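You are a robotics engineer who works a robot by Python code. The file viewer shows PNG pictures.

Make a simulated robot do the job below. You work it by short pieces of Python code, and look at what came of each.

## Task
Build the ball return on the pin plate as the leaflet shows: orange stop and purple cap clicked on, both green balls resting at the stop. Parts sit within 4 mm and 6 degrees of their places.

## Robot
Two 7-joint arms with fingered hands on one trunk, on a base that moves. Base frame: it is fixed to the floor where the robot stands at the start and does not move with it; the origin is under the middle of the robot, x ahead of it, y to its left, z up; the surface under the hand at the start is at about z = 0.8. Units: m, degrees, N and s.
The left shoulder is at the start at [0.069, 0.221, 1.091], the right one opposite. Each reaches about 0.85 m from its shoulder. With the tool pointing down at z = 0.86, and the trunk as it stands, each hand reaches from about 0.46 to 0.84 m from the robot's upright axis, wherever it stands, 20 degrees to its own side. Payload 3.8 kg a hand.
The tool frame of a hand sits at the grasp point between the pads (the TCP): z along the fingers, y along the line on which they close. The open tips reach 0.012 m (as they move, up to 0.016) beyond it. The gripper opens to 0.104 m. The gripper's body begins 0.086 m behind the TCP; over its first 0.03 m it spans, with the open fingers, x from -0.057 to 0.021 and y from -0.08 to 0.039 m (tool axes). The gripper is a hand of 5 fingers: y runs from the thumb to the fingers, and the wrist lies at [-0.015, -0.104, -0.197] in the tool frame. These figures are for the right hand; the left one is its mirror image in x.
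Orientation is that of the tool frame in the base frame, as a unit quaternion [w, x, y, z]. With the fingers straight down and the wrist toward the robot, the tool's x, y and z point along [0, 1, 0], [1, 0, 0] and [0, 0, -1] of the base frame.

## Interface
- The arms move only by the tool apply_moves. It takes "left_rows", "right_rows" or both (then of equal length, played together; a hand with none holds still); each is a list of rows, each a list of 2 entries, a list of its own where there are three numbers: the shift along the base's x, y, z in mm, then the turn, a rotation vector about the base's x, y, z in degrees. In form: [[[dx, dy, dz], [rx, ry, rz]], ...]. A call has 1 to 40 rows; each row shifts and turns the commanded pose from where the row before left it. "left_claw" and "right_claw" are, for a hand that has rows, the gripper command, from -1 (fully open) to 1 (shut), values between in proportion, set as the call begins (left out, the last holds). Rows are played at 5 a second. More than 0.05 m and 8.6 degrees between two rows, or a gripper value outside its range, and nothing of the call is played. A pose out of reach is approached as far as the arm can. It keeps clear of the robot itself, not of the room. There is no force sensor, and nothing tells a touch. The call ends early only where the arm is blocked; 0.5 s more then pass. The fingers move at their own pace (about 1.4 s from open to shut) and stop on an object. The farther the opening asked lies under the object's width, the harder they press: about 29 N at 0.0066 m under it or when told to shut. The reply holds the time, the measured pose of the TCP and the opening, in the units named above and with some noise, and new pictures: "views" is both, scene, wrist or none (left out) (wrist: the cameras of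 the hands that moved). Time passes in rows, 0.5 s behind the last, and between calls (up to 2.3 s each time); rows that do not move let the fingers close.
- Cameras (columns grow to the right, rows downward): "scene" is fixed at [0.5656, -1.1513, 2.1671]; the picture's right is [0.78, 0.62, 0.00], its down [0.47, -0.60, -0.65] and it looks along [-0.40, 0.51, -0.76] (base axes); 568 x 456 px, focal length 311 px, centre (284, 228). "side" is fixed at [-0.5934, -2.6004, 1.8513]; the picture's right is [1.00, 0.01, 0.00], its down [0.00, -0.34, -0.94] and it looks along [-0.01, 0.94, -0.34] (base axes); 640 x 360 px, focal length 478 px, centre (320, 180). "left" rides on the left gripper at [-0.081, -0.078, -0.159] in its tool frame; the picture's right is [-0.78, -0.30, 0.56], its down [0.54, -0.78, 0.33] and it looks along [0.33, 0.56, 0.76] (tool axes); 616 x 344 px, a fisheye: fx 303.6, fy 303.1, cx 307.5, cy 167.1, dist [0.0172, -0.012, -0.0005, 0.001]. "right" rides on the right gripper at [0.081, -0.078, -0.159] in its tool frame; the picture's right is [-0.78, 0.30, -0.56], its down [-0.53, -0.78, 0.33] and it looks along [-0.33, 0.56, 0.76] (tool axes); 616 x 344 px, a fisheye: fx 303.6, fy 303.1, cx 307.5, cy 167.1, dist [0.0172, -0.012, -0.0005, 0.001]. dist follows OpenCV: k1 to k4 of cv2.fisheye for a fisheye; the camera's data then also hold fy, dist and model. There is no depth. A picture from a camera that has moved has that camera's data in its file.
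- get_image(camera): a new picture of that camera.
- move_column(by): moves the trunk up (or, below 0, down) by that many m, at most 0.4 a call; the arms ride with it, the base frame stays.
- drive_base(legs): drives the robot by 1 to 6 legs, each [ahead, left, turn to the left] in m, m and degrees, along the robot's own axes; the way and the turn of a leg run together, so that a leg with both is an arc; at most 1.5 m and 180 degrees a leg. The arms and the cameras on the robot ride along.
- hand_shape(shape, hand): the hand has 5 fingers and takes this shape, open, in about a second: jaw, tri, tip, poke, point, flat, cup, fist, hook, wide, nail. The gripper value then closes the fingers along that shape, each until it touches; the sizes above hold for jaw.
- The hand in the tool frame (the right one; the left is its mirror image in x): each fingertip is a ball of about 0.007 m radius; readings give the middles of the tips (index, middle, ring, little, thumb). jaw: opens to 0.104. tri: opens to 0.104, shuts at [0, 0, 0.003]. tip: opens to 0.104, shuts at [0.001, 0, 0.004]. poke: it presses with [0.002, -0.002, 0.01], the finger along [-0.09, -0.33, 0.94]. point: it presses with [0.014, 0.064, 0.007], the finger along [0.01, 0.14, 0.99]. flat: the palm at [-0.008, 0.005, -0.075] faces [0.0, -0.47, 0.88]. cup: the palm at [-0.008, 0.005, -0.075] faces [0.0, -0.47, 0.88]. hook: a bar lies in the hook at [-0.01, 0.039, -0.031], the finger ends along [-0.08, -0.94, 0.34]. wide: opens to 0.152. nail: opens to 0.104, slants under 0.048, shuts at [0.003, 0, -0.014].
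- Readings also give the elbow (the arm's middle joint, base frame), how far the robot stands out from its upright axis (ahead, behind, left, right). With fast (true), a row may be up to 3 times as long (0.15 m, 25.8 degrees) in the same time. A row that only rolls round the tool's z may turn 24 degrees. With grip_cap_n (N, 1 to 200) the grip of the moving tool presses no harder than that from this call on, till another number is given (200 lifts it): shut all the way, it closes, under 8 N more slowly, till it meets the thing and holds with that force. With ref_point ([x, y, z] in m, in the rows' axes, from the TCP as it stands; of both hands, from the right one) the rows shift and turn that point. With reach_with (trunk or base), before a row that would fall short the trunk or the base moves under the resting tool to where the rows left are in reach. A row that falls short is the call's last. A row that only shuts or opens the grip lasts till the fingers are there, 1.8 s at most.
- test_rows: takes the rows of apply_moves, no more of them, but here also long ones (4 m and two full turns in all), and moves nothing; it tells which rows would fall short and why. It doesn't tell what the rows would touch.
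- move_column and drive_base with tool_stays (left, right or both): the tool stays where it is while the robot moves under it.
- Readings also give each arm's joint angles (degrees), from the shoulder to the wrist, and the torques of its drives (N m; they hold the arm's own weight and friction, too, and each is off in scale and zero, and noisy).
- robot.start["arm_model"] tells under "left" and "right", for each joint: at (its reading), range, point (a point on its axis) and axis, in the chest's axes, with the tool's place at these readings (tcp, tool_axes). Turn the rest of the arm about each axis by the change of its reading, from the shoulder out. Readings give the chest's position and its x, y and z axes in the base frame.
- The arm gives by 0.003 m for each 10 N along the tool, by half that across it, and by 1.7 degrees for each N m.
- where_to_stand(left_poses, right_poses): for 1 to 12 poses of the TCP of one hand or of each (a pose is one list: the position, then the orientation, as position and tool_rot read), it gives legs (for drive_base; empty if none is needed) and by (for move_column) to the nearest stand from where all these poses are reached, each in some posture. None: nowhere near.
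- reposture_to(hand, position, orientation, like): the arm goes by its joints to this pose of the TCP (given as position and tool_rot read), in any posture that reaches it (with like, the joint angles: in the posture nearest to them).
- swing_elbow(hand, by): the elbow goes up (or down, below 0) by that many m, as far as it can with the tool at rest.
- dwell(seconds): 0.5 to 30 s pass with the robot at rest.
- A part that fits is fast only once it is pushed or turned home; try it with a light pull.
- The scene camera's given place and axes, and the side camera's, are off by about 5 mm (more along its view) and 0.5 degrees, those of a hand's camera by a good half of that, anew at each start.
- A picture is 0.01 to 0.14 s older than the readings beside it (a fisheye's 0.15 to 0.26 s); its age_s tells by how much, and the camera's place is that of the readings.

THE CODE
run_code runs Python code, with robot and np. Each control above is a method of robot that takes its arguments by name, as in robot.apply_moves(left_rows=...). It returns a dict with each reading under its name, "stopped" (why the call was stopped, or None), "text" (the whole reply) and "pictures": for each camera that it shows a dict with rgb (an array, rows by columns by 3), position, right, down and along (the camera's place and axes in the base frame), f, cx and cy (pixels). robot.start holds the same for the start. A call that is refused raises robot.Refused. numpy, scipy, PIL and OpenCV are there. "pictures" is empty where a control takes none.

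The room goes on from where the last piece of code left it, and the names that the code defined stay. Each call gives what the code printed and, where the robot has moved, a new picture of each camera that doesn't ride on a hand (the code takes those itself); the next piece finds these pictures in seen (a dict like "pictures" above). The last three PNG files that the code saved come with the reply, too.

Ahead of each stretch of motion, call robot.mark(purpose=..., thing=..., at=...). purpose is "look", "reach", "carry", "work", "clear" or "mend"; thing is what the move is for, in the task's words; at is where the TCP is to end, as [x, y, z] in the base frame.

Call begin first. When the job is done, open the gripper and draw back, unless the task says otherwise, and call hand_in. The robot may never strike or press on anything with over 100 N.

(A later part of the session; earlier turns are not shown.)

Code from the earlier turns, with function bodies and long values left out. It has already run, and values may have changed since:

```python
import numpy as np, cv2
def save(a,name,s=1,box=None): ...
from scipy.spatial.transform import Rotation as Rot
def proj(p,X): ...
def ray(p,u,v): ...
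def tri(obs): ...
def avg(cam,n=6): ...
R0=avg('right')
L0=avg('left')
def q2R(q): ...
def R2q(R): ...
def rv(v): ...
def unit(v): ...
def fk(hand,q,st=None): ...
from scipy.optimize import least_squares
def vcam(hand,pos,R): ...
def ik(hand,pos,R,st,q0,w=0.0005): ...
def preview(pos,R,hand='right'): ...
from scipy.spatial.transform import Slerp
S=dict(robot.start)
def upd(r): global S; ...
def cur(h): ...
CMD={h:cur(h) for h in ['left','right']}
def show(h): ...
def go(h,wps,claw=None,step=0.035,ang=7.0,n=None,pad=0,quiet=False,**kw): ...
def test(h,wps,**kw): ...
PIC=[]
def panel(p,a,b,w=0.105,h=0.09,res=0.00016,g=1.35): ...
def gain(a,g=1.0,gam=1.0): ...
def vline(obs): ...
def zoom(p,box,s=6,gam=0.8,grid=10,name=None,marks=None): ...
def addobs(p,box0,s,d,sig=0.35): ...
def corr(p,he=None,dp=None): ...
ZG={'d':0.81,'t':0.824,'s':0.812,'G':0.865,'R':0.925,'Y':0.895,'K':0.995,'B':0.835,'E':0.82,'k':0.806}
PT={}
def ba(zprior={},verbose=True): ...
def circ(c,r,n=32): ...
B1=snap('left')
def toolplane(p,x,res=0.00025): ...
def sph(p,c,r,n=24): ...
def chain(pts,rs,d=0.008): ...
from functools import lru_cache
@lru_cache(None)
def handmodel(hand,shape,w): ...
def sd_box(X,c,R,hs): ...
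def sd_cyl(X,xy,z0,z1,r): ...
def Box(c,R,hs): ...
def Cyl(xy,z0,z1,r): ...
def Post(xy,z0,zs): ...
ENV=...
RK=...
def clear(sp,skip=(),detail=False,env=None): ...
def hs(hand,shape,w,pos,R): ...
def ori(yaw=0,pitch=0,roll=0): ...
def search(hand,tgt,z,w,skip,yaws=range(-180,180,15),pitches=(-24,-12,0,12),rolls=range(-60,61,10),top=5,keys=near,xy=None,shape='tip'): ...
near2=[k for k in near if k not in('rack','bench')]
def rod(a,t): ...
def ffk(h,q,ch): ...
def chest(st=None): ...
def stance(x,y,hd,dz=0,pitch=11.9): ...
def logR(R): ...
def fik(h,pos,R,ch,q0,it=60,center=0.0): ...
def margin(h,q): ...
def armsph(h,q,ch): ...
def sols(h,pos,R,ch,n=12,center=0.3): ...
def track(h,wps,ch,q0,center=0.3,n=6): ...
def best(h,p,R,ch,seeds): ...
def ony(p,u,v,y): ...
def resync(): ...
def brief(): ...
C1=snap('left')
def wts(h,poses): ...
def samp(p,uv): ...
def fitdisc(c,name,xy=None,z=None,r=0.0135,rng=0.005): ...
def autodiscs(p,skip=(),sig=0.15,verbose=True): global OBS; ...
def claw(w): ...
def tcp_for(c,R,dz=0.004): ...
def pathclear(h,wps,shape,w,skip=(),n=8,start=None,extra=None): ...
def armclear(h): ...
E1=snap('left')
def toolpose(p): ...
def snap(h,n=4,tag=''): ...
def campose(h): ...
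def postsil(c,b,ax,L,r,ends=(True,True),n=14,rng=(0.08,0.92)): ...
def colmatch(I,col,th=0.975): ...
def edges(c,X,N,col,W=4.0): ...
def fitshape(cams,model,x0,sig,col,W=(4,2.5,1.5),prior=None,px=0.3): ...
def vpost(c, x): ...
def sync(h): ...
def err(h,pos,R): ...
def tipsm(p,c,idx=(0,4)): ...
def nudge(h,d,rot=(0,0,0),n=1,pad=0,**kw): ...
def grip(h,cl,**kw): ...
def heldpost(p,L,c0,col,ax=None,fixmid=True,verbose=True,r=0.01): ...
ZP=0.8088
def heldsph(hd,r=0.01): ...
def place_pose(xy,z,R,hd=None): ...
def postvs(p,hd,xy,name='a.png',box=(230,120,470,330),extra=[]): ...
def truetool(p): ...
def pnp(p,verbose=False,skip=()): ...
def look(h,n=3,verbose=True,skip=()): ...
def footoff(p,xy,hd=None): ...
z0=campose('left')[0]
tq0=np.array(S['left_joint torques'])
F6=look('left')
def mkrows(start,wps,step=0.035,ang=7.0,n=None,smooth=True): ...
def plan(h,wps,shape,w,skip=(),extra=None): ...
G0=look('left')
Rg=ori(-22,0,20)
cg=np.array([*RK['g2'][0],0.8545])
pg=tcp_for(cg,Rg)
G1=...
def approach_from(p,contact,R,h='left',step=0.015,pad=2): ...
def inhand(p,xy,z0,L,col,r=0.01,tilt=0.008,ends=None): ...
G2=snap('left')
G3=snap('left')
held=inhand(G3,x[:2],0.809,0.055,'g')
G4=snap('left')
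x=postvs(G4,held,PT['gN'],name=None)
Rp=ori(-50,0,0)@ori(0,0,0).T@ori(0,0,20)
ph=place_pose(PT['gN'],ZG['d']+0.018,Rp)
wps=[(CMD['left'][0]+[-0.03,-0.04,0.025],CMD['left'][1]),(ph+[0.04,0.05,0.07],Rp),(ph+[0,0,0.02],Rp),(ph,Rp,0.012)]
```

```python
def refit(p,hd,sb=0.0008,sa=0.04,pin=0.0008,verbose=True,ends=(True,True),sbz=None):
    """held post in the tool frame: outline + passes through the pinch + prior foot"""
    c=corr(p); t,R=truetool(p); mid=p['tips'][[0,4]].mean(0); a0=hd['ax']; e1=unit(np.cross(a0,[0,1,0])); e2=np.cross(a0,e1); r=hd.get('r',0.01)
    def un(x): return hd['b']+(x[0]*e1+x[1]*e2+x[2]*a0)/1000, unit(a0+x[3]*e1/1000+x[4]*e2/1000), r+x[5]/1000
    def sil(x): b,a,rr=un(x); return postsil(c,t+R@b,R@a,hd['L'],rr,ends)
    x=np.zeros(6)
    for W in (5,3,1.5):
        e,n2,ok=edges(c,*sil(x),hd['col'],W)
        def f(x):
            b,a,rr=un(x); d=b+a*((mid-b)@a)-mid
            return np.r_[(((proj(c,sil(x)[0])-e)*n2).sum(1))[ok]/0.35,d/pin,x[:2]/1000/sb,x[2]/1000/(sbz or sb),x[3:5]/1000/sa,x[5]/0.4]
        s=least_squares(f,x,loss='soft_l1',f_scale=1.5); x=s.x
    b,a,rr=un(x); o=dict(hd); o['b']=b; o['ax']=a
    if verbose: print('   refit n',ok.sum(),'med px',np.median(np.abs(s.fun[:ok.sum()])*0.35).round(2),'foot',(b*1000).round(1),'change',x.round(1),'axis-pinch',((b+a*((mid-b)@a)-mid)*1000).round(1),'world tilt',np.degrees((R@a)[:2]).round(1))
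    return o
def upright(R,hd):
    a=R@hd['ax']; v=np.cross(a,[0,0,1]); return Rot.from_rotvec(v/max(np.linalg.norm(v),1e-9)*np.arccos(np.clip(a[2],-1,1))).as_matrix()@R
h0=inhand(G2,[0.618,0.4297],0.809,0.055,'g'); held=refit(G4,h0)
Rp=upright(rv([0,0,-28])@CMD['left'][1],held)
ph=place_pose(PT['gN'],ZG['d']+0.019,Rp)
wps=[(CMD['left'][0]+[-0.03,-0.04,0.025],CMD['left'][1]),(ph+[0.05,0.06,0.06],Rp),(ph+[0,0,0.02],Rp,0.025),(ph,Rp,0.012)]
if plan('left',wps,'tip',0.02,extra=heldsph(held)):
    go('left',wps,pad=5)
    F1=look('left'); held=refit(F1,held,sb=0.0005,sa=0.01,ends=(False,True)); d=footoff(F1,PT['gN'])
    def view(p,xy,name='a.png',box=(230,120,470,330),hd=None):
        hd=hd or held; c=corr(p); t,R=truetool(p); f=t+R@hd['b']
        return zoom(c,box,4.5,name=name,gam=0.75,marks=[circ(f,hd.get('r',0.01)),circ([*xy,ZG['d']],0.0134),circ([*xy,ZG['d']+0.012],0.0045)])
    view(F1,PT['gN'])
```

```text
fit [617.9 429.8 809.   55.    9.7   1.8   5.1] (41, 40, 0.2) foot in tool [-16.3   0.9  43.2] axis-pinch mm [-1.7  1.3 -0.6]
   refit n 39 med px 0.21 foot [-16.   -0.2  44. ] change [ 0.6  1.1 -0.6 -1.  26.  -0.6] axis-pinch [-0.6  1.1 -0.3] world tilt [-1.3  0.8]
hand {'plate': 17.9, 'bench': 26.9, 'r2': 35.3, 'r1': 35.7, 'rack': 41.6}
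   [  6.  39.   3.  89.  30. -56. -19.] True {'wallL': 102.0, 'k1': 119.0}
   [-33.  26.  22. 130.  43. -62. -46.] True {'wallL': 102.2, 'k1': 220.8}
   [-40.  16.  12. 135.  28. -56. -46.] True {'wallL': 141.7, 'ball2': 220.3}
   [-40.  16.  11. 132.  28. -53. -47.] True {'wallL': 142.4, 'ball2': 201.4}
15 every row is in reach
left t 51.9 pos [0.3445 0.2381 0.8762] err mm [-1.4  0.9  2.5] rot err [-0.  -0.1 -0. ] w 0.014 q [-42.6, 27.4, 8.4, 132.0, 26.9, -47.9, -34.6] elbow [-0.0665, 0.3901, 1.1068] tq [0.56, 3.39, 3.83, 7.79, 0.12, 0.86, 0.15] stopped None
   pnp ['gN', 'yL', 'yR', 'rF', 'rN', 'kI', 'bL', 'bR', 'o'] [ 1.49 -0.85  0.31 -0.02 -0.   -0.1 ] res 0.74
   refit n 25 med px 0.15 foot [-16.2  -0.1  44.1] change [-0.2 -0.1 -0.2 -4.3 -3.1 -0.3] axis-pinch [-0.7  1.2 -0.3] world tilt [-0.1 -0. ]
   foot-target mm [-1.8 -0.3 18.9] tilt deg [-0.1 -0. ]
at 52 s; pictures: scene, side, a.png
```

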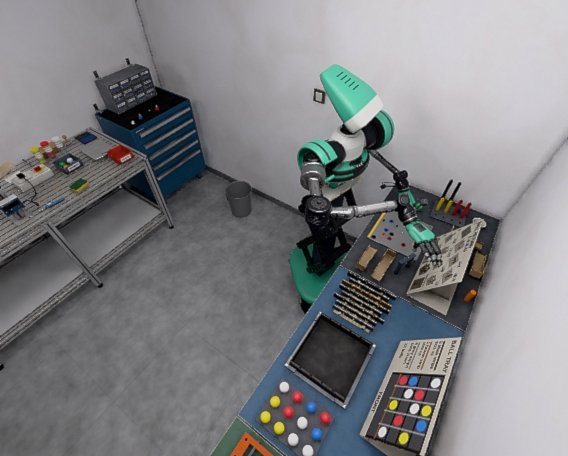

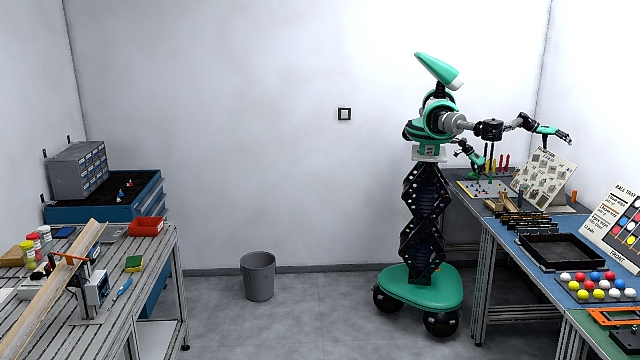

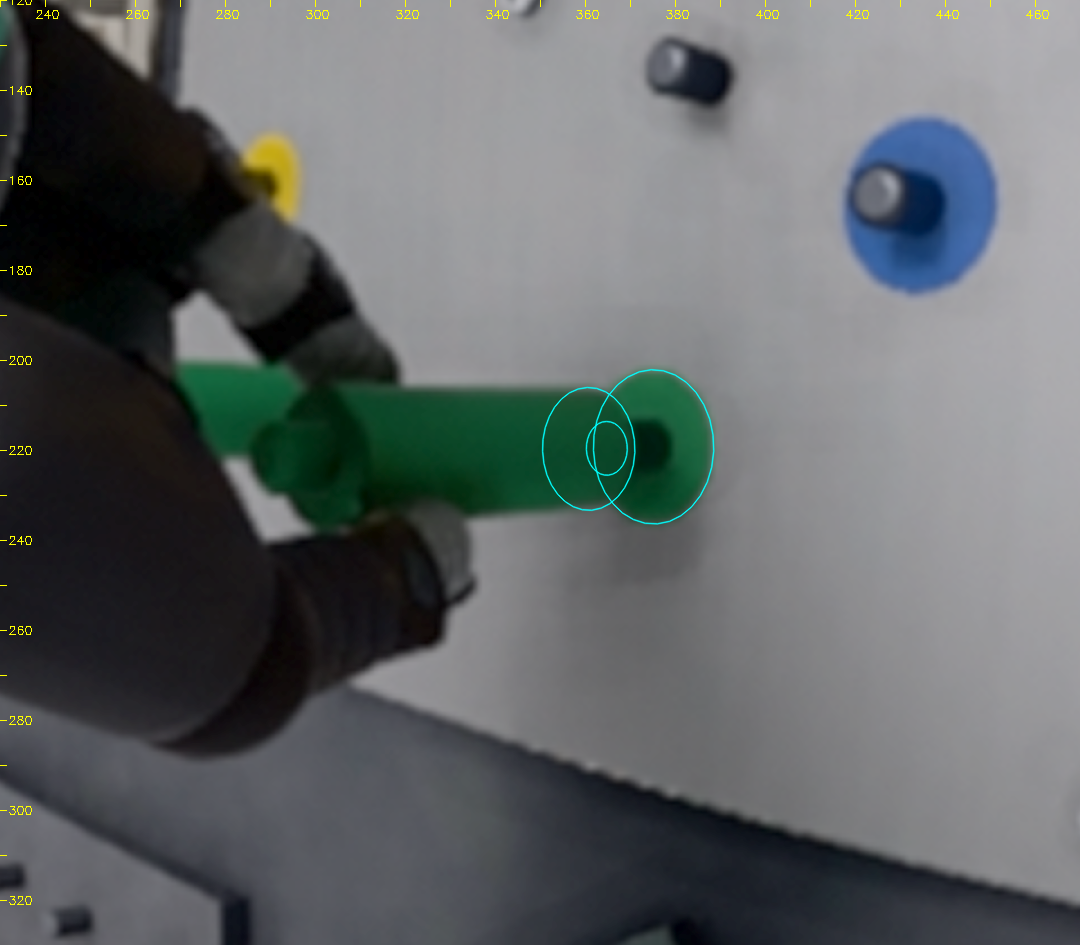

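```python
def rows_rel(h,steps,pad=0,**kw):
    rows=[[list(map(float,s[:3])),list(map(float,s[3:])) if len(s)>3 else [0,0,0]] for s in steps]+[[[0,0,0],[0,0,0]]]*pad
    r=upd(robot.apply_moves(**{h+'_rows':rows},**kw)); p,R=CMD[h]
    for a,b in rows: p=p+np.array(a)/1000; R=rv(b)@R
    CMD[h]=(p,R)
    if r['stopped']: print('STOPPED',r['stopped']); sync(h)
    return r
def seat(h,d,extra=0.7,v=3.0,pad=3,first=2.0):
    tq0=np.array(S[h+'_joint torques']); rem=d[2]-first+extra; n=int(np.ceil(rem/v))
    rows_rel(h,[[-d[0],-d[1],-first],[0,0,0]]+[[0,0,-rem/n]]*n,pad=pad)
    print('   dtq',(np.array(S[h+'_joint torques'])-tq0).round(2))
seat('left',d)
F2=look('left'); d=footoff(F2,PT['gN']); view(F2,PT['gN']); print(S['left_fingertips'])
```

```text
dtq [-1.69 -0.24  0.34 -0.69 -0.02 -0.47 -0.01]
   pnp ['gN', 'yR', 'rF', 'rN', 'kI', 'bL', 'bR'] [ 1.22 -0.76  1.28  0.02 -0.01 -0.06] res 0.77
   foot-target mm [ 0.5 -0.  -0.7] tilt deg [-0.1 -0.1]
[[-0.0007, 0.0117, 0.0043], [0.0083, -0.0029, -0.0593], [0.0251, -0.0037, -0.0654], [0.0369, -0.0049, -0.0714], [-0.0009, -0.0173, 0.0032]]
at 55 s; pictures: scene, side, a.png
```

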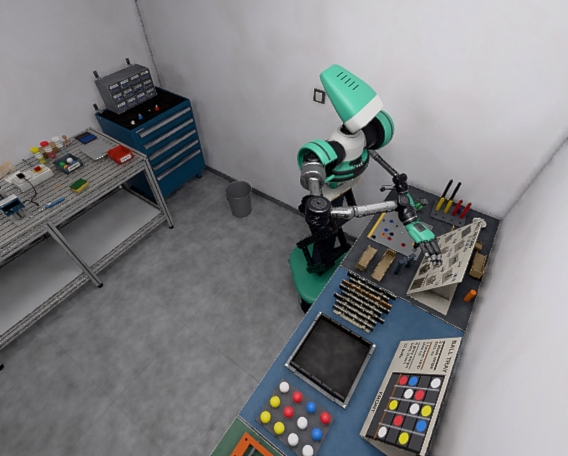

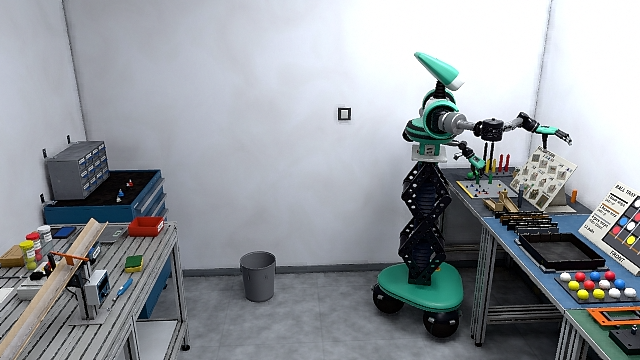

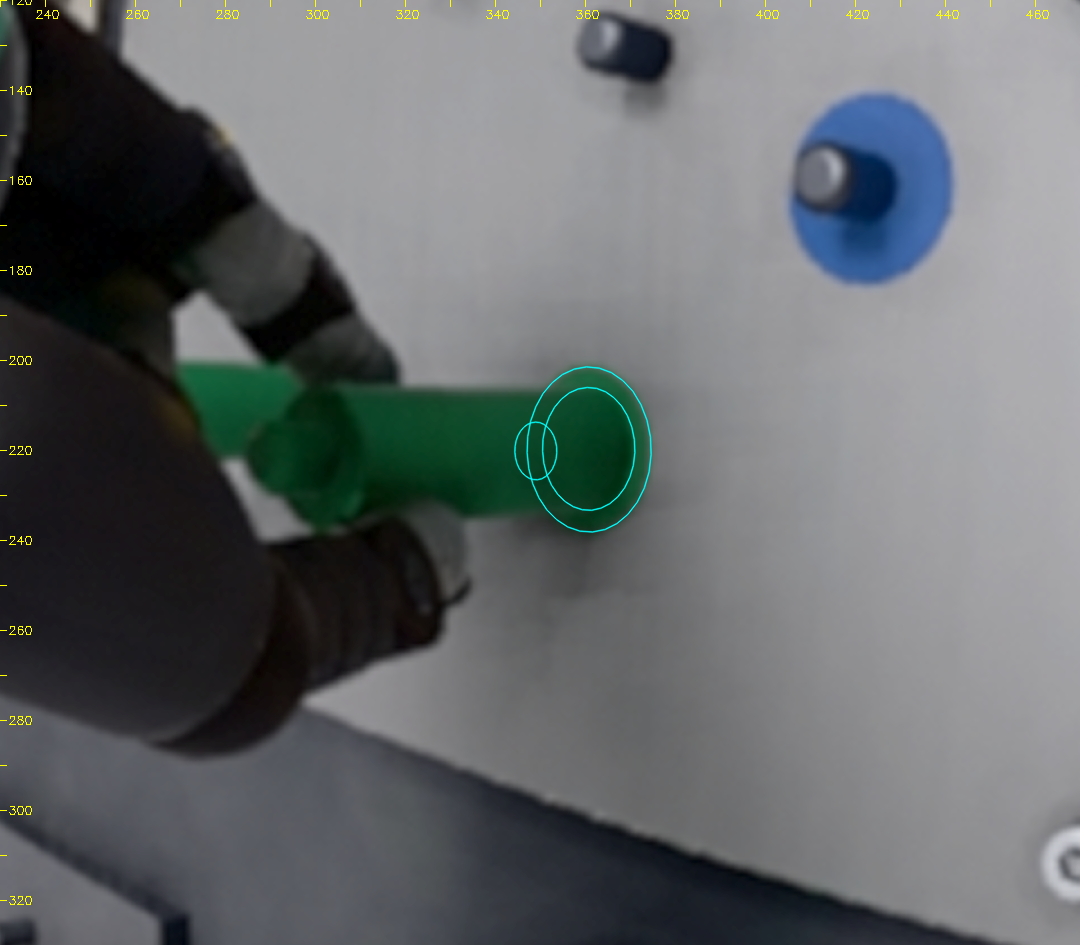

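```python
robot.mark(purpose='clear',thing='green post',at=(CMD['left'][0]+[0,0,0.05]).tolist())
grip('left',claw(0.029))
ENV['pgN']=Post(PT['gN'],ZP,ZP+0.055)
G5=look('left'); c=corr(G5); t,R=truetool(G5)
m=hs('left','tip',S['left_grip_width'],t,R)
zoom(c,(60,90,380,344),3.6,name='a.png',gam=0.5,marks=[sph(c,s_[:3],s_[3]) for s_ in m[:12]]+[sph(c,s_[:3],s_[3]) for s_ in m[-60:] if 0]+[sph(c,s_[:3],s_[3]) for s_,l in zip(m,handmodel('left','tip',round(S['left_grip_width'],3))) if abs(l[0])<1e-6 and l[1]<0 and l[2]>-0.1])
for p in (PIC[3],): pass
cams=[corr(p) for p in (L0,B1,C1,PIC[3],R0,E1)]
def vpost_rest(c,x): return postsil(c,np.array(x[:3]),np.array([0,0,1.]),x[3],x[4])
mk=[]
for k,xy in (('b1',(0.5765,0.517)),('b2',(0.6135,0.519)),('r1',RK['r1'][0]),('r2',RK['r2'][0]),('k2',RK['k2'][0]),('k1',RK['k1'][0]),('y1',RK['y1'][0]),('y2',RK['y2'][0])):
    L={'b':0.025,'r':0.115,'k':0.188,'y':0.085}[k[0]]
    x,sd,info,M=fitshape(cams,vpost_rest,[*xy,0.8085,L,0.0097],[0.003,0.003,0.0005,0.0005 if k[0]!='k' else 0.003,0.0003],k[0],W=(2.5,1.5,1.0)); print(k,(x*1000).round(1),(sd*1000).round(1),info)
    RK[k]=(x[:2].copy(),x[2]+x[3]); ENV[k]=Post(x[:2],0.806,x[2]+x[3])
    if k[0]=='b': mk+=[circ(x[:3],0.01),circ(x[:3]+[0,0,0.025],0.01)]
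save(np.hstack([zoom(cams[0],(310,125,360,180),10,marks=mk),zoom(cams[2],(345,225,395,280),10,marks=mk)]),'b.png')
```

```text
grip 0.0311 [[-0.0003, 0.0211, 0.0042], [0.0089, -0.0035, -0.0485], [0.0248, -0.006, -0.057], [0.0368, -0.0079, -0.0616], [-0.0003, -0.0215, 0.0031]] None
   pnp ['gN', 'yR', 'rF', 'rN', 'kI', 'bL', 'bR'] [ 1.25 -0.34 -0.22  0.06 -0.   -0.08] res 0.56
b1 [578.7 516.9 805.4  26.    9.6] [0.2 0.2 0.4 0.6 0.1] (200, 166, 0.19)
b2 [608.7 514.9 816.2  24.4  10.3] [0.3 0.2 0.6 0.7 0.1] (179, 153, 0.22)
r1 [565.4 476.1 807.4 114.3  10. ] [0.1 0.1 0.4 0.4 0. ] (199, 183, 0.12)
r2 [610.7 482.9 807.3 115.    9.6] [0.2 0.1 0.4 0.4 0.1] (184, 178, 0.15)
k2 [510.2 520.  808.4 188.3   9.2] [0.3 0.2 0.5 1.1 0.1] (69, 63, 0.12)
k1 [464.6 512.7 808.8 189.4   9.3] [0.2 0.2 0.5 0.7 0.1] (57, 56, 0.1)
y1 [473.7 461.8 808.4  84.5  10. ] [0.1 0.1 0.3 0.6 0. ] (186, 182, 0.13)
y2 [519.3 468.6 808.6  84.8   9.9] [0.1 0.1 0.3 0.3 0. ] (204, 201, 0.13)
at 56 s; pictures: scene, side, a.png, b.png
```

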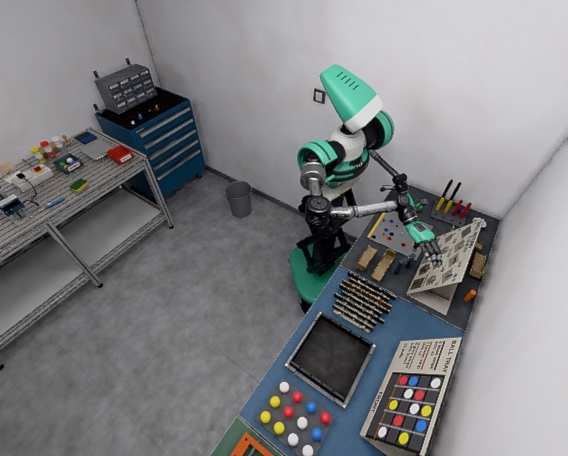

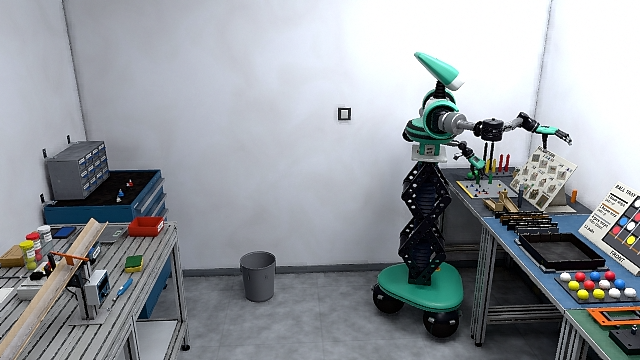

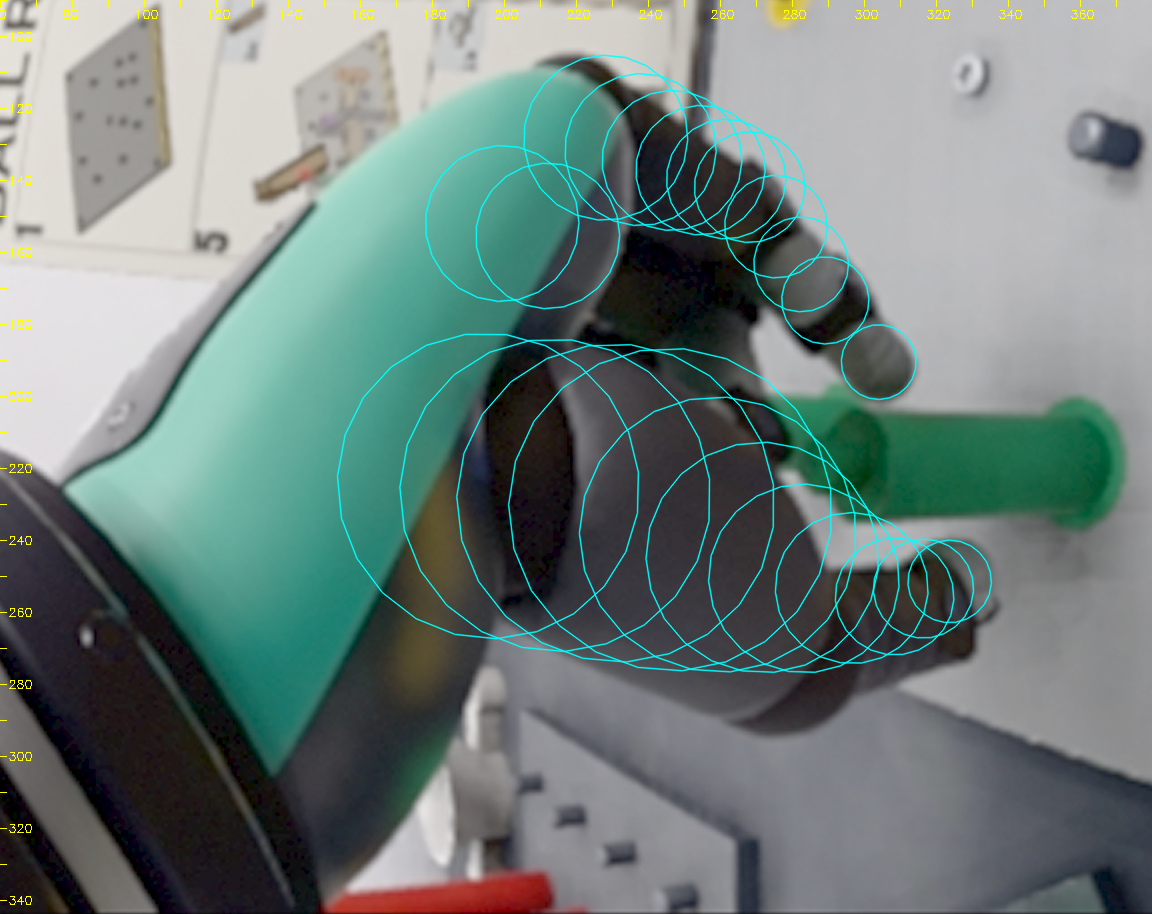

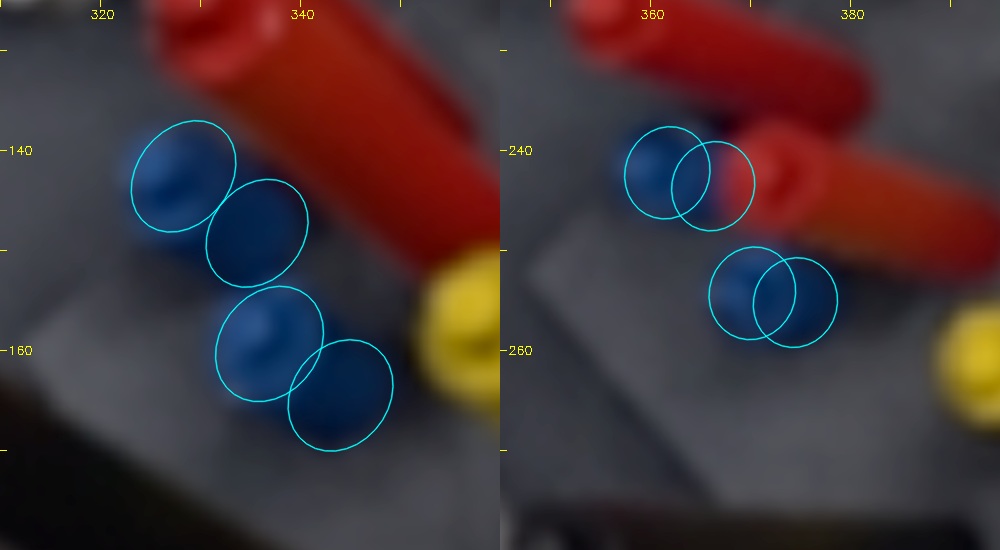

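```python
@lru_cache(None)
def handmodel(hand,shape,w):
    h=w/2+0.007; s=(0.059-h)/0.037   # 0 open, 1 at 30 mm
    L=lambda a,b:np.array(a)+(np.array(b)-np.array(a))*s
    o=[]
    def finger(xm,xt,dz=0,tz=0.004):
        return chain([(xm,0.025,-0.077+dz),L(((xm+xt)/2,0.053,-0.036+dz),((xm+xt)/2,0.041,-0.033+dz)),L((xt,0.059,-0.016+tz),(xt+0.002,0.033,-0.015+tz)),(xt,h,tz)],[0.011,0.009,0.008,0.007])
    def curled(xm,xt,dz): return chain([(xm,0.025,-0.076+dz),(xm,0.032,-0.034+dz),(xt,0.008,-0.032+dz),(xt,-0.005,-0.048+dz)],[0.011,0.0095,0.008,0.007])
    o+=finger(0.013,0.0 if shape=='tip' else 0.006)
    o+=curled(-0.008,-0.009,0) if shape=='tip' else finger(-0.008,-0.011)
    o+=curled(-0.028,-0.025,-0.006) if shape!='jaw' else finger(-0.028,-0.028,-0.002,0.0)
    o+=curled(-0.047,-0.037,-0.011) if shape!='jaw' else finger(-0.047,-0.043,-0.008,-0.015)
    o+=chain([(0,-0.023,-0.09),L((0,-0.029,-0.065),(0,-0.026,-0.065)),L((0,-0.043,-0.046),(0,-0.0345,-0.045)),L((0,-0.054,-0.018),(0,-0.029,-0.016)),(0,-h,0.003)],[0.014,0.019,0.0135,0.0085,0.0073],0.006)
    for x0,x1 in [(0.0,0.011),(-0.015,-0.01),(-0.02,-0.028),(-0.03,-0.046)]:
        o+=chain([(x0,-0.05,-0.12),((x0+2*x1)/3,-0.012,-0.102),(x1,0.024,-0.078)],[0.018,0.016,0.012],0.012)
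    wr=np.array([-0.015,-0.104,-0.197]); ax=np.array([0,0.6,0.8])
    o+=chain([wr+ax*0.055,wr+ax*0.04,wr],[0.038,0.040,0.036],0.012)
    for a in np.arange(0,360,30):
        e=np.cos(np.radians(a))*np.array([1,0,0])+np.sin(np.radians(a))*np.array([0,0.8,-0.6]); o.append([*(wr+ax*0.076+e*0.026),0.010])
    cam=np.array([0.081,-0.078,-0.159]); al=np.array([-0.333,0.556,0.761])
    o+=chain([cam-al*0.008,cam-al*0.02,wr+ax*0.04],[0.022,0.022,0.012],0.012)
    o=np.array(o)
    if hand=='left': o[:,0]*=-1
    return o
hm=handmodel('left','tip',0.029); m=hs('left','tip',0.029,t,R)
zoom(c,(0,60,380,344),3.2,name='a.png',gam=0.5,marks=[sph(c,s_[:3],s_[3]) for s_,l in zip(m,hm) if (abs(l[0])<1e-6 and l[1]<0 and l[2]>-0.1) or (l[0]<-0.004 and l[2]>-0.16 and l[0]>-0.03)])
for k,xy in (('b1',(0.577,0.516)),('b2',(0.6146,0.5173))): RK[k]=(np.array(xy),0.833); ENV[k]=Post(xy,0.806,0.833)
near2=[k for k in near2 if k in ENV]
def col_stance(dz):
    x,y,hd=S['robot x, y, heading']; pitch=11.9-(11.9-0.87)*dz/0.21; Rz=rv([0,0,hd])
    return np.array([x,y,0])+Rz@[-0.0272+0.283*np.sin(np.radians(pitch)),0,1.099+dz*1.03],Rz@rv([0,pitch,0])
print(col_stance(0.21)[0],S['chest position'])
for skip,tg in [([],'b1'),([],'b2'),(['b1'],'b2'),(['b2'],'b1')]:
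    print(skip); res=search('left',tg,0.826,0.028,skip,yaws=range(-30,171,10),pitches=(-18,-12,-6,0),rolls=range(-32,49,8),top=0,keys=near2)
    for a in res[:6]:
        o=[]
        for dz in (0,0.1):
            q=best('left',a[4],a[5],col_stance(dz),[[53,22,45,41,-43,-83,66],[60,40,-30,40,30,-90,90],[40,44,14,36,44,-62,-21]]); o.append(None if q is None else q.round().astype(int).tolist())
        print('  ',tg,a[1:4],{k:float(v) for k,v in clear(hs('left','tip',0.028,a[4],a[5]),env={k:ENV[k] for k in near2 if k not in skip+[tg]},detail=3).items()},o)
```

```text
[-0.01323391  0.01489511  1.3153    ] [-0.0172, 0.0181, 1.3166]
[]
   b1 (130, -18, 32) {'b2': 7.3, 'r2': 7.5, 'k2': 15.6} [None, None]
   b1 (130, -18, 24) {'k2': 6.5, 'r2': 7.4, 'b2': 10.4} [[92, 35, 63, 11, -76, -109, 81], None]
   b1 (100, -18, 8) {'r2': 5.8, 'r1': 8.2, 'k2': 14.2} [[82, 6, 71, 67, -81, -91, 37], [62, 14, 60, 51, -60, -88, 53]]
   b1 (90, -18, 8) {'r1': 5.4, 'r2': 7.5, 'k2': 19.3} [[79, 5, 68, 70, -75, -90, 27], [60, 13, 58, 54, -56, -87, 43]]
   b1 (130, -12, 32) {'r2': 5.0, 'b2': 5.5, 'k2': 15.2} [None, None]
   b1 (110, -18, 8) {'r2': 4.9, 'k2': 8.8, 'r1': 11.0} [[85, 7, 74, 65, -86, -92, 48], [65, 15, 63, 47, -64, -90, 63]]
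[]
   b2 (140, -18, 16) {'b1': 9.4, 'r2': 11.9, 'wallL': 12.9} [None, None]
   b2 (140, -18, 8) {'b1': 9.4, 'r2': 10.7, 'r1': 15.9} [[90, 20, 74, 36, -86, -101, 90], None]
   b2 (140, -12, 16) {'b1': 9.2, 'r2': 11.9, 'r1': 22.4} [None, None]
   b2 (140, -12, 24) {'b1': 9.2, 'r2': 12.0, 'wallL': 14.2} [None, None]
   b2 (140, -6, 32) {'b1': 9.1, 'r2': 12.2, 'wallL': 14.4} [None, None]
   b2 (140, -6, 24) {'b1': 9.1, 'r2': 12.0, 'funnel': 23.1} [None, None]
['b1']
   b2 (10, -18, -8) {'r2': 14.3, 'funnel': 18.8, 'funarm': 19.2} [[50, 71, -24, 61, 76, -76, 3], [45, 47, 2, 42, 45, -75, -11]]
   b2 (0, -12, -8) {'funnel': 14.0, 'r2': 15.6, 'wallL': 19.7} [[41, 73, -17, 64, 82, -71, -8], [42, 59, -21, 46, 75, -63, -18]]
   b2 (20, -18, -8) {'r2': 13.2, 'funarm': 20.2, 'wallL': 21.5} [[46, 73, -23, 65, 74, -75, 16], [44, 59, -24, 47, 66, -66, 8]]
   b2 (140, 0, 40) {'r2': 12.3, 'wallL': 13.2, 'funnel': 15.6} [None, None]
   b2 (140, 0, 32) {'r2': 12.2, 'funnel': 16.9, 'wallL': 22.4} [None, None]
   b2 (140, -6, 32) {'r2': 12.2, 'wallL': 14.4, 'funnel': 21.7} [None, None]
['b2']
   b1 (130, -18, 48) {'r2': 7.7, 'r1': 18.1, 'wallL': 19.3} [None, None]
   b1 (130, -18, 40) {'r2': 7.7, 'r1': 18.1, 'wallL': 21.2} [None, None]
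   b1 (130, -18, 32) {'r2': 7.5, 'k2': 15.6, 'r1': 17.9} [None, None]
   b1 (140, -6, 32) {'r2': 6.6, 'k2': 10.5, 'wallL': 12.9} [None, None]
   b1 (140, 0, 40) {'r2': 6.5, 'wallL': 11.6, 'r1': 21.6} [None, None]
   b1 (130, -18, 24) {'k2': 6.5, 'r2': 7.4, 'r1': 17.8} [[92, 35, 63, 11, -76, -109, 81], None]
at 56 s; pictures: a.png
```

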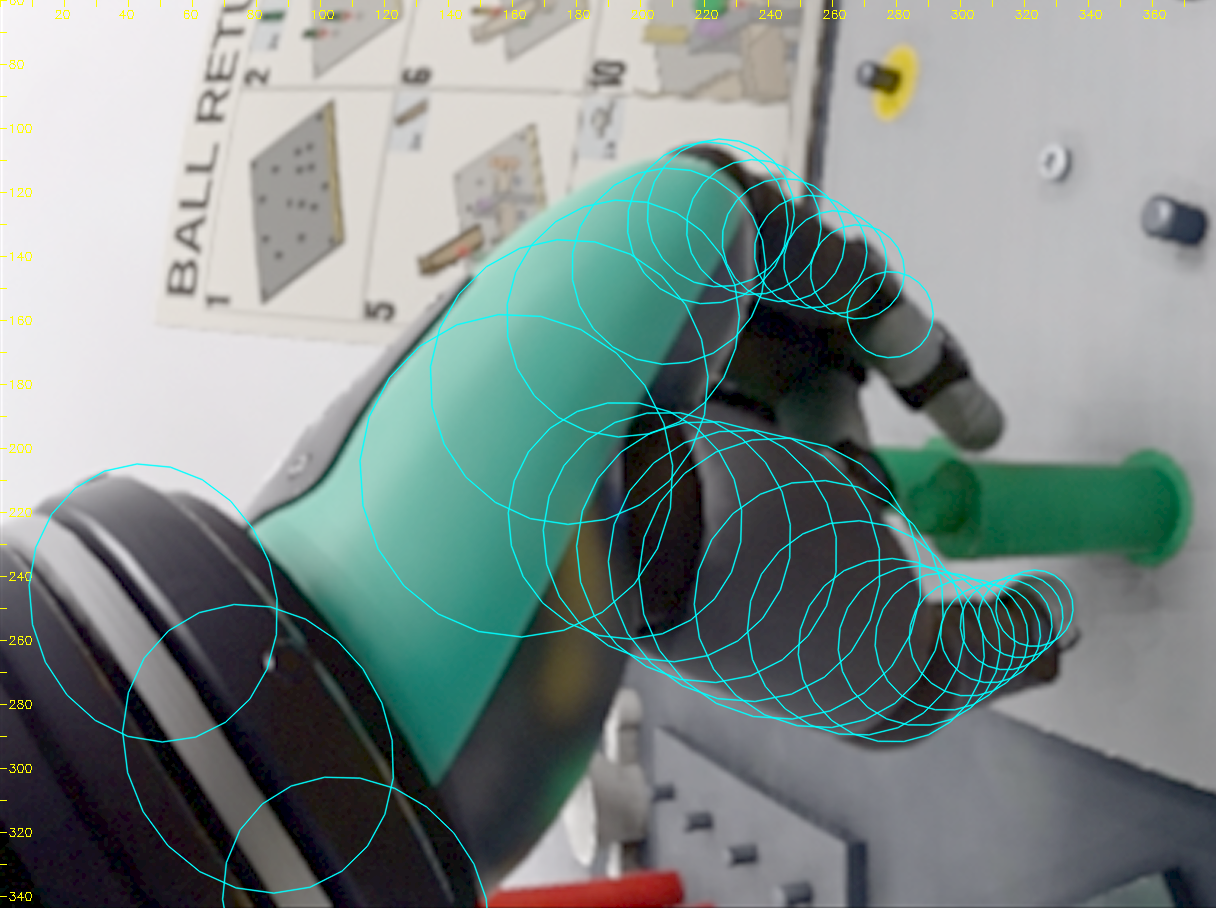

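```python
def desc_clear(h,c,R,w,skip,shape='tip',H=(0,0.01,0.02,0.035,0.05,0.07,0.09,0.12),dy=-0.0015,keys=None,detail=False):
    pos=np.array(c)-R@[0,dy,0.0035]; sp=hs(h,shape,w,pos,R); sp=np.vstack([sp+[0,0,z,0] for z in H])
    return clear(sp,env={k:ENV[k] for k in (keys or near2) if k not in skip and k in ENV},detail=detail)
for tg,skip,yaws in (('b1',[],range(80,116,3)),('b2',['b1'],range(-10,50,5))):
  for pi_ in (-6,-10,-14,-18):
    res=sorted([(desc_clear('left',[*RK[tg][0],0.825],ori(y,pi_,r_),0.027,skip+[tg]),y,r_) for y in yaws for r_ in range(-20,24,2)],reverse=True)[:2]
    for v,y,r_ in res: print(tg,(y,pi_,r_),{k:float(v) for k,v in desc_clear('left',[*RK[tg][0],0.825],ori(y,pi_,r_),0.027,skip+[tg],detail=3).items()})
sd_=[[53,22,45,41,-43,-83,66],[60,40,-30,40,30,-90,90],[40,44,14,36,44,-62,-21],[0,70,-30,130,10,-80,80],[-20,30,20,120,40,-60,-40]]
for dz in (0.11,0.14,0.16):
    ch=col_stance(dz); print(dz)
    for n,p,R in [('b1',[*RK['b1'][0],0.829],ori(95,-15,8)),('b2',[*RK['b2'][0],0.829],ori(8,-12,-8))]+[(k+str(y),[*PT[k],0.85],ori(y,-14,8)) for k in('bL','bR') for y in(-60,0,60,95)]:
        q=best('left',p,R,ch,sd_); print('  ',n,None if q is None else q.round())
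```

```text
b1 (98, -6, 6) {'r2': 0.7, 'r1': 1.0, 'k2': 8.9}
b1 (101, -6, 6) {'r2': 0.2, 'r1': 1.1, 'k2': 7.5}
b1 (104, -10, 4) {'r2': 3.4, 'k2': 3.7, 'r1': 3.7}
b1 (101, -10, 6) {'r2': 2.9, 'r1': 3.9, 'k2': 8.2}
b1 (101, -14, 6) {'r2': 5.3, 'r1': 5.9, 'k2': 9.4}
b1 (95, -14, 8) {'r1': 5.2, 'r2': 5.2, 'k2': 15.1}
b1 (101, -18, 6) {'r2': 7.9, 'r1': 8.3, 'k2': 10.1}
b1 (104, -18, 6) {'r2': 7.6, 'k2': 8.6, 'r1': 9.1}
b2 (-5, -6, -8) {'wallL': 11.6, 'k2': 11.6, 'funnel': 13.6}
b2 (-10, -6, -6) {'funnel': 11.1, 'wallL': 12.1, 'r2': 12.8}
b2 (0, -10, -8) {'funnel': 13.7, 'r2': 15.7, 'k2': 15.7}
b2 (5, -10, -10) {'k2': 12.9, 'r2': 17.2, 'funnel': 17.8}
b2 (5, -14, -10) {'funnel': 16.4, 'r2': 16.8, 'wallL': 18.0}
b2 (10, -14, -10) {'r2': 16.2, 'k2': 19.6, 'funnel': 20.1}
b2 (10, -18, -10) {'r2': 16.7, 'funarm': 17.2, 'funnel': 19.4}
b2 (5, -18, -10) {'funnel': 15.5, 'funarm': 17.0, 'r2': 17.1}
0.11
   b1 [ 58.  13.  56.  52. -57. -86.  51.]
   b2 [ 38.  59. -21.  49.  72. -60.  -7.]
   bL-60 None
   bL0 None
   bL60 None
   bL95 [  43.   67.  -68.  139.   61. -110.  171.]
   bR-60 None
   bR0 None
   bR60 [  73.   49.  -99.  136.   59. -107.  156.]
   bR95 None
0.14
   b1 [ 55.  17.  52.  43. -52. -83.  57.]
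   b2 [ 47.  29.  44.  40.   7. -71. -32.]
   bL-60 None
   bL0 None
   bL60 [  27.   64.  -61.  139.   37. -108.  134.]
   bL95 [  30.   63.  -60.  134.   53. -110.  167.]
   bR-60 [ 13.  65. -50. 142.  30. -67.  16.]
   bR0 [ 24.  55. -63. 140.  16. -98.  78.]
   bR60 [  60.   49.  -93.  131.   50. -108.  151.]
   bR95 None
0.16
   b1 [ 54.  20.  49.  34. -49. -80.  62.]
   b2 [ 49.  31.  44.  30.   6. -65. -33.]
   bL-60 [-36.  38.   2. 141.  33. -71. -26.]
   bL0 [ -0.  71. -44. 142.  16. -81.  75.]
   bL60 [ -23.   -6.   -7.  135.  -34. -106.   60.]
   bL95 [  24.   60.  -57.  130.   49. -110.  164.]
   bR-60 [ 11.  64. -52. 138.  28. -65.  15.]
   bR0 [ 19.  53. -62. 137.  13. -95.  76.]
   bR60 [  50.   48.  -86.  128.   44. -109.  147.]
   bR95 None
at 56 s; pictures: none, as the robot has not moved
```

```python
CMD['left']=(CMD['left'][0]+[0,0,0.001],CMD['left'][1])
Rg=ori(100,-16,6); cg=np.array([*RK['b1'][0],0.825]); pg=cg-Rg@[0,-0.0015,0.0035]
p0,R0_=CMD['left']
wps=[(p0+[0,0,0.05],R0_,0.025),(np.array([0.46,0.33,1.0]),ori(25,-8,12)),(np.array([0.565,0.43,1.04]),ori(85,-14,7)),(pg+[0,0,0.205],Rg)]
if plan('left',wps,'tip',0.029,skip=['pgN']):
    robot.mark(purpose='reach',thing='blue post',at=pg.tolist())
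    go('left',wps,claw=claw(0.027),ang=8)
    print(armclear('left'))
    H0=snap('left')
    save(H0['rgb'],'a.png',2)
```

```text
hand {'plate': 40.9, 'wallL': 41.2, 'pgF': 45.0, 'bench': 49.9, 'k2': 51.7}
   [-41.  20.  12. 136.  29. -56. -41.] True {'wallL': 121.5, 'pgN': 214.6}
   [   7.    5.   17.  121.  -16. -102.    7.] True {'plate': 177.6, 'bench': 177.8}
   [ 58.  -4.  53.  74. -67. -95.  37.] True {'wallL': 193.3, 'wallB': 223.2}
   [ 73.  10.  70.  50. -82. -87.  51.] True {'wallL': 97.0, 'wallB': 194.9}
27 every row is in reach
left t 61.7 pos [0.5765 0.5197 1.0319] err mm [-0.4  1.3 -1. ] rot err [ 0.1 -0.1 -0.2] w 0.0251 q [53.5, 26.3, 26.5, 50.7, -29.1, -104.2, 63.0] elbow [0.3016, 0.33, 1.1791] tq [15.6, 6.58, -0.58, 7.59, -0.36, 0.24, 0.16] stopped None
{'wallL': 93.4, 'k1': 189.8, 'wallB': 200.1}
at 62 s; pictures: scene, side, a.png
```

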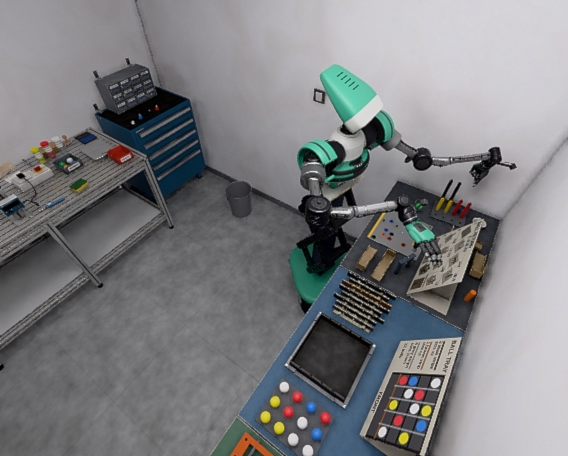

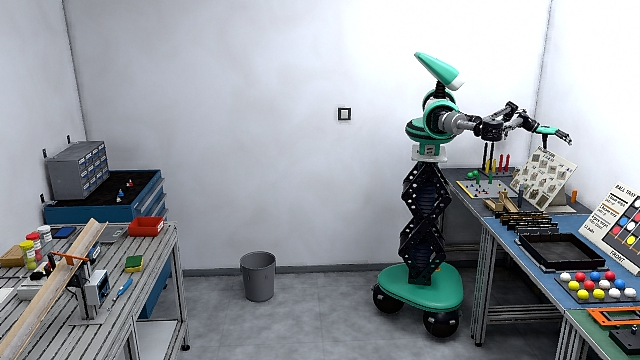

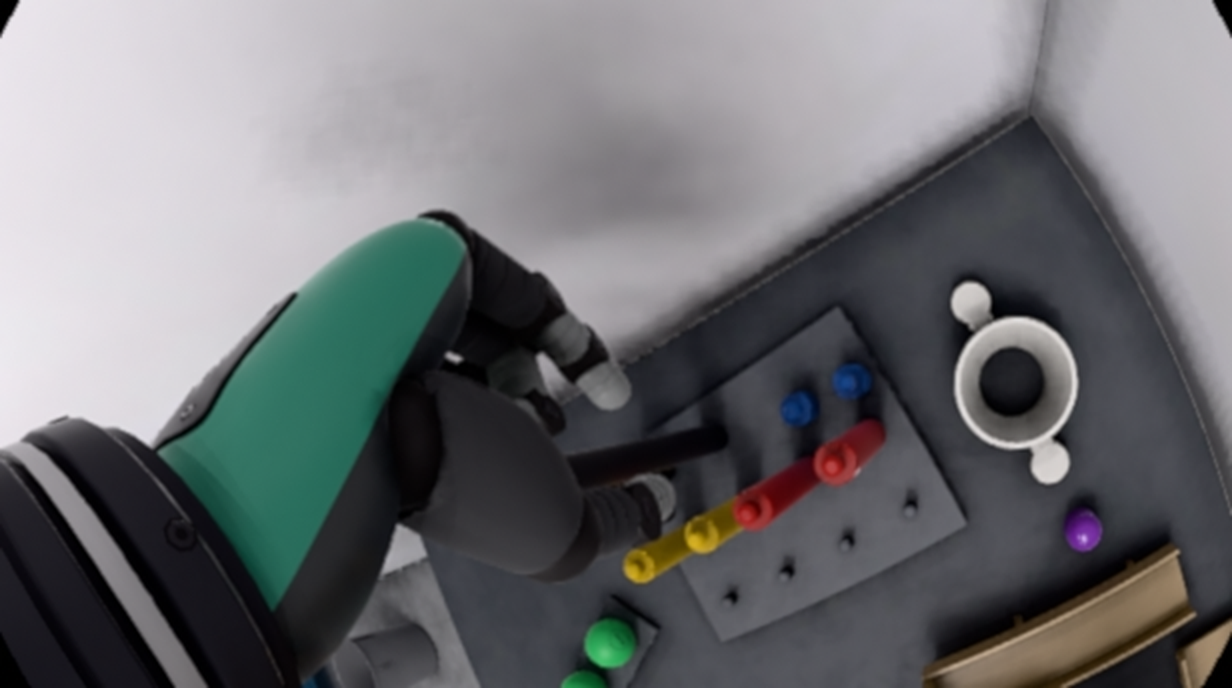

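```python
upd(robot.move_column(by=-0.08)); brief()
upd(robot.dwell(seconds=0.6)); sync('left'); sync('right')
H1=snap('left'); c=corr(H1); print(H1['tcp']-pg)
def fitshape(cams,model,x0,sig,col,W=(4,2.5,1.5),prior=None,px=0.3):
    x=np.array(x0,float); sig=np.array(sig,float); fr=sig>0; x00=np.array(x0 if prior is None else prior,float)
    for w in W:
        M=[edges(c,*model(c,x),col,w) for c in cams]
        def f(y):
            xx=x.copy(); xx[fr]=x00[fr]+y*sig[fr]; r=[]
            for c,(e,n2,ok) in zip(cams,M): r.append((((proj(c,model(c,xx)[0])-e)*n2).sum(1))[ok]/px)
            r=np.concatenate(r); r=np.sign(r)*1.5*np.sqrt(np.log1p((r/1.5)**2))
            return np.r_[r,y]
        s=least_squares(f,(x-x00)[fr]/sig[fr]+1e-3,diff_step=None); x[fr]=x00[fr]+s.x*sig[fr]
    sd=np.zeros(len(x)); sd[fr]=np.sqrt(np.diag(np.linalg.pinv(s.jac.T@s.jac)))*sig[fr]
    n=len(s.fun)-fr.sum()
    return x,sd,(int(n),int((np.abs(s.fun[:n])<1.5).sum()),round(float(np.median(np.abs(s.fun[:n]))*px),2) if n else None),M
mk=[]; loc={}
for k in ('b1','b2','r1','r2','k2'):
    L={'b':0.025,'r':0.115,'k':0.188,'y':0.085}[k[0]]
    x,sd,info,M=fitshape([c],vpost_rest,[*RK[k][0],0.8085,L,0.0097],[0.003,0.003,0,0,0.0004],k[0]); print(k,(x*1000).round(1),(sd*1000).round(1),info,'diff',((x[:2]-RK[k][0])*1000).round(1)); loc[k]=x[:2]
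    mk+=[circ(x[:3],0.01),circ(x[:3]+[0,0,L],0.01)]
zoom(c,(250,130,470,310),5,name='a.png',gam=0.7,marks=mk+tipsm(H1,c))
```

```text
{'t': 63.4, 'stopped': None, 'robot x, y, heading': [0.0093, 0.0107, -10.3], 'chest position': [-0.0038, 0.0152, 1.2336], 'chest axes': [[0.982, -0.1789, -0.0609], [0.1792, 0.9838, 0.0], [0.0599, -0.0109, 0.9981]], 'stands out': [0.655, 0.336, 0.666, 0.488], 'trunk travel left (down, up)': [-0.305, 0.151]}
left [0.5769, 0.519, 0.9542] [-0.037, -0.076, 0.986, -0.144] [53.2, 26.1, 27.5, 56.0, -28.5, -106.5, 61.3] [0.3115, 0.3263, 1.086] 0.0251
right [0.5598, -0.259, 1.1107] [0.202, 0.814, 0.528, 0.131] [87.5, 48.9, -82.6, 113.8, -156.2, 81.4, -98.9] [0.1697, -0.4449, 1.2125] 0.1038
[-0.00008387  0.0006869   0.12437457]
b1 [577.6 513.6 808.5  25.   10.1] [0.1 0.1 0.  0.  0.1] (41, 39, 0.07) diff [ 0.6 -2.4]
b2 [613.4 516.3 808.5  25.   10.6] [0.2 0.1 0.  0.  0.1] (41, 36, 0.2) diff [-1.2 -1. ]
r1 [562.9 473.4 808.5 115.    9.4] [0.4 0.1 0.  0.  0.1] (25, 22, 0.12) diff [-2.5 -2.6]
r2 [610.1 481.  808.5 115.    9.9] [0.3 0.3 0.  0.  0.2] (11, 8, 0.13) diff [-0.6 -1.9]
k2 [512.1 518.3 808.5 188.    8.8] [0.3 0.1 0.  0.  0.1] (18, 13, 0.23) diff [ 1.9 -1.6]
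at 64 s; pictures: scene, side, a.png
```

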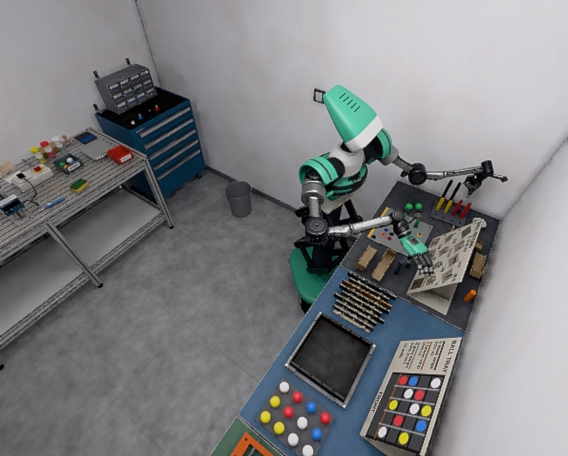

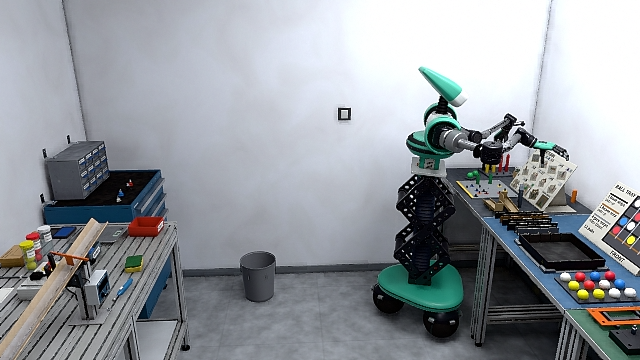

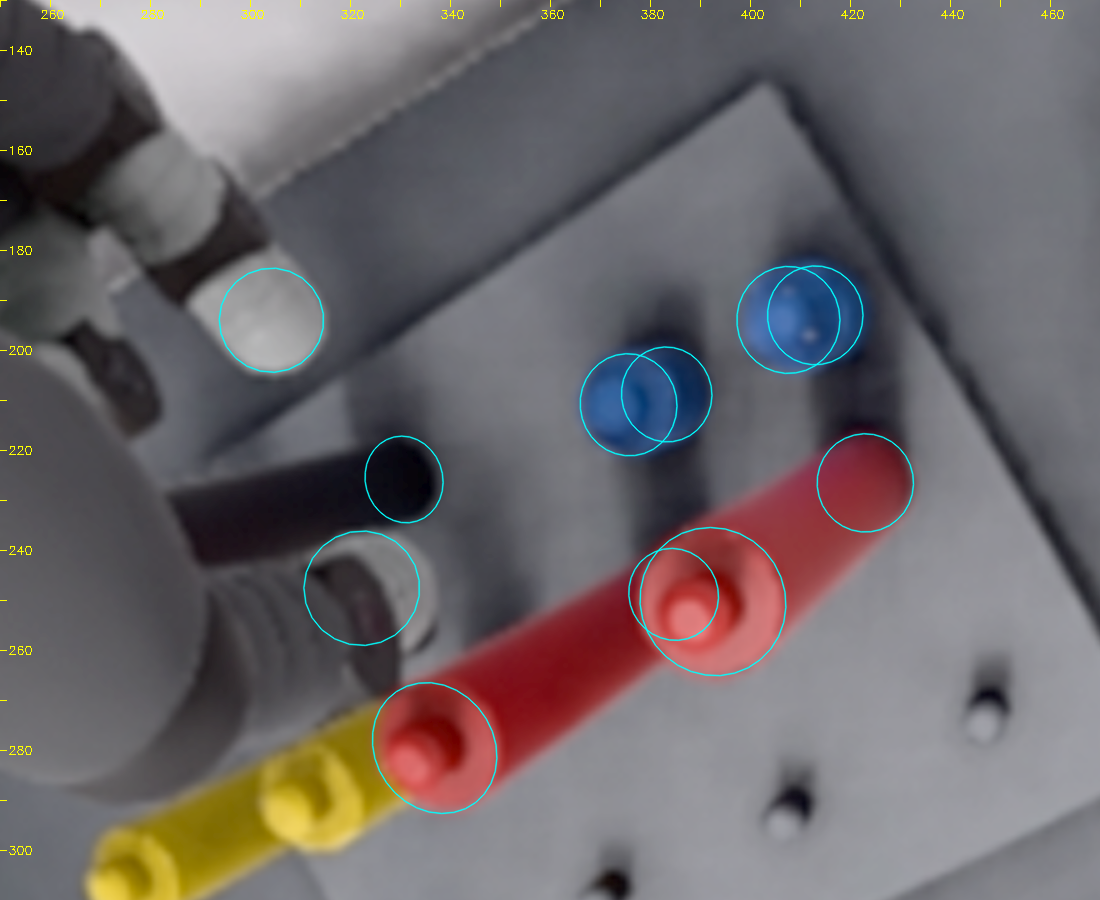

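```python
for k in ('b1','b2','r1','r2','k2'):
    xy=loc[k] if k[0]=='b' else RK[k][0]+[-0.0006,-0.0022]
    ENV[k]=Post(xy,0.806,RK[k][1])
cg=np.array([*loc['b1'],0.825]); pg=cg-Rg@[0,-0.001,0.0035]
print(desc_clear('left',cg,Rg,0.029,['b1'],dy=-0.001,detail=4))
def goseen(h,p,pos,R,**kw):
    """go to a pose given in picture p's frame (p taken at the present commanded pose)"""
    t,Rn=truetool(p); cp,cR=CMD[h]; return go(h,(cp+(np.array(pos)-t),R@Rn.T@cR),**kw)
print(plan('left',[(pg+[0,0,0.03],Rg),(pg,Rg)],'tip',0.029,skip=['b1']))
goseen('left',H1,pg+[0,0,0.03],Rg,claw=claw(0.0285),step=0.015,pad=4)
H2=snap('left'); c=corr(H2); print(H2['tips'][[0,4]],(H2['tcp']-pg)*1000)
mk=[]
for k in ('b1','b2'):
    x,sd,info,M=fitshape([c],vpost_rest,[*loc[k],0.8085,0.025,0.0097],[0.003,0.003,0,0,0.0004],k[0]); print(k,(x*1000).round(1),(sd*1000).round(1),info); loc[k]=x[:2]
    mk+=[circ(x[:3],0.01),circ(x[:3]+[0,0,0.025],0.01)]
zoom(c,(230,130,450,344),4.5,name='a.png',gam=0.7,marks=mk+tipsm(H2,c))
```

```text
{'r2': np.float64(5.2), 'r1': np.float64(7.0), 'k2': np.float64(11.0), 'b2': np.float64(21.5)}
hand {'r2': 5.2, 'rack': 5.3, 'r1': 7.0, 'k2': 11.0, 'b2': 27.6}
   [ 53.  19.  43.  47. -43. -91.  62.] True {'k2': 72.9, 'k1': 89.7}
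   [ 56.  17.  53.  42. -53. -84.  62.] True {'k2': 53.4, 'r2': 76.0}
6 every row is in reach
True
left t 66.6 pos [0.5781 0.5163 0.858 ] err mm [ 0.5  0.8 -0.1] rot err [ 0.2  0.3 -0.3] w 0.0274 q [48.9, 24.5, 29.3, 46.6, -27.4, -94.5, 67.4] elbow [0.2983, 0.3234, 1.0669] tq [14.14, 6.52, 0.56, 8.48, -0.36, 0.22, 0.13] stopped None
[[-0.0001  0.0213  0.0043]
 [ 0.0004 -0.0216  0.0031]] [ 0.18345826  1.58774125 29.6425909 ]
b1 [577.9 515.5 808.5  25.   10.3] [0.1 0.1 0.  0.  0. ] (40, 33, 0.2)
b2 [614.8 518.3 808.5  25.   10.1] [0.1 0.1 0.  0.  0. ] (39, 37, 0.22)
at 67 s; pictures: scene, side, a.png
```

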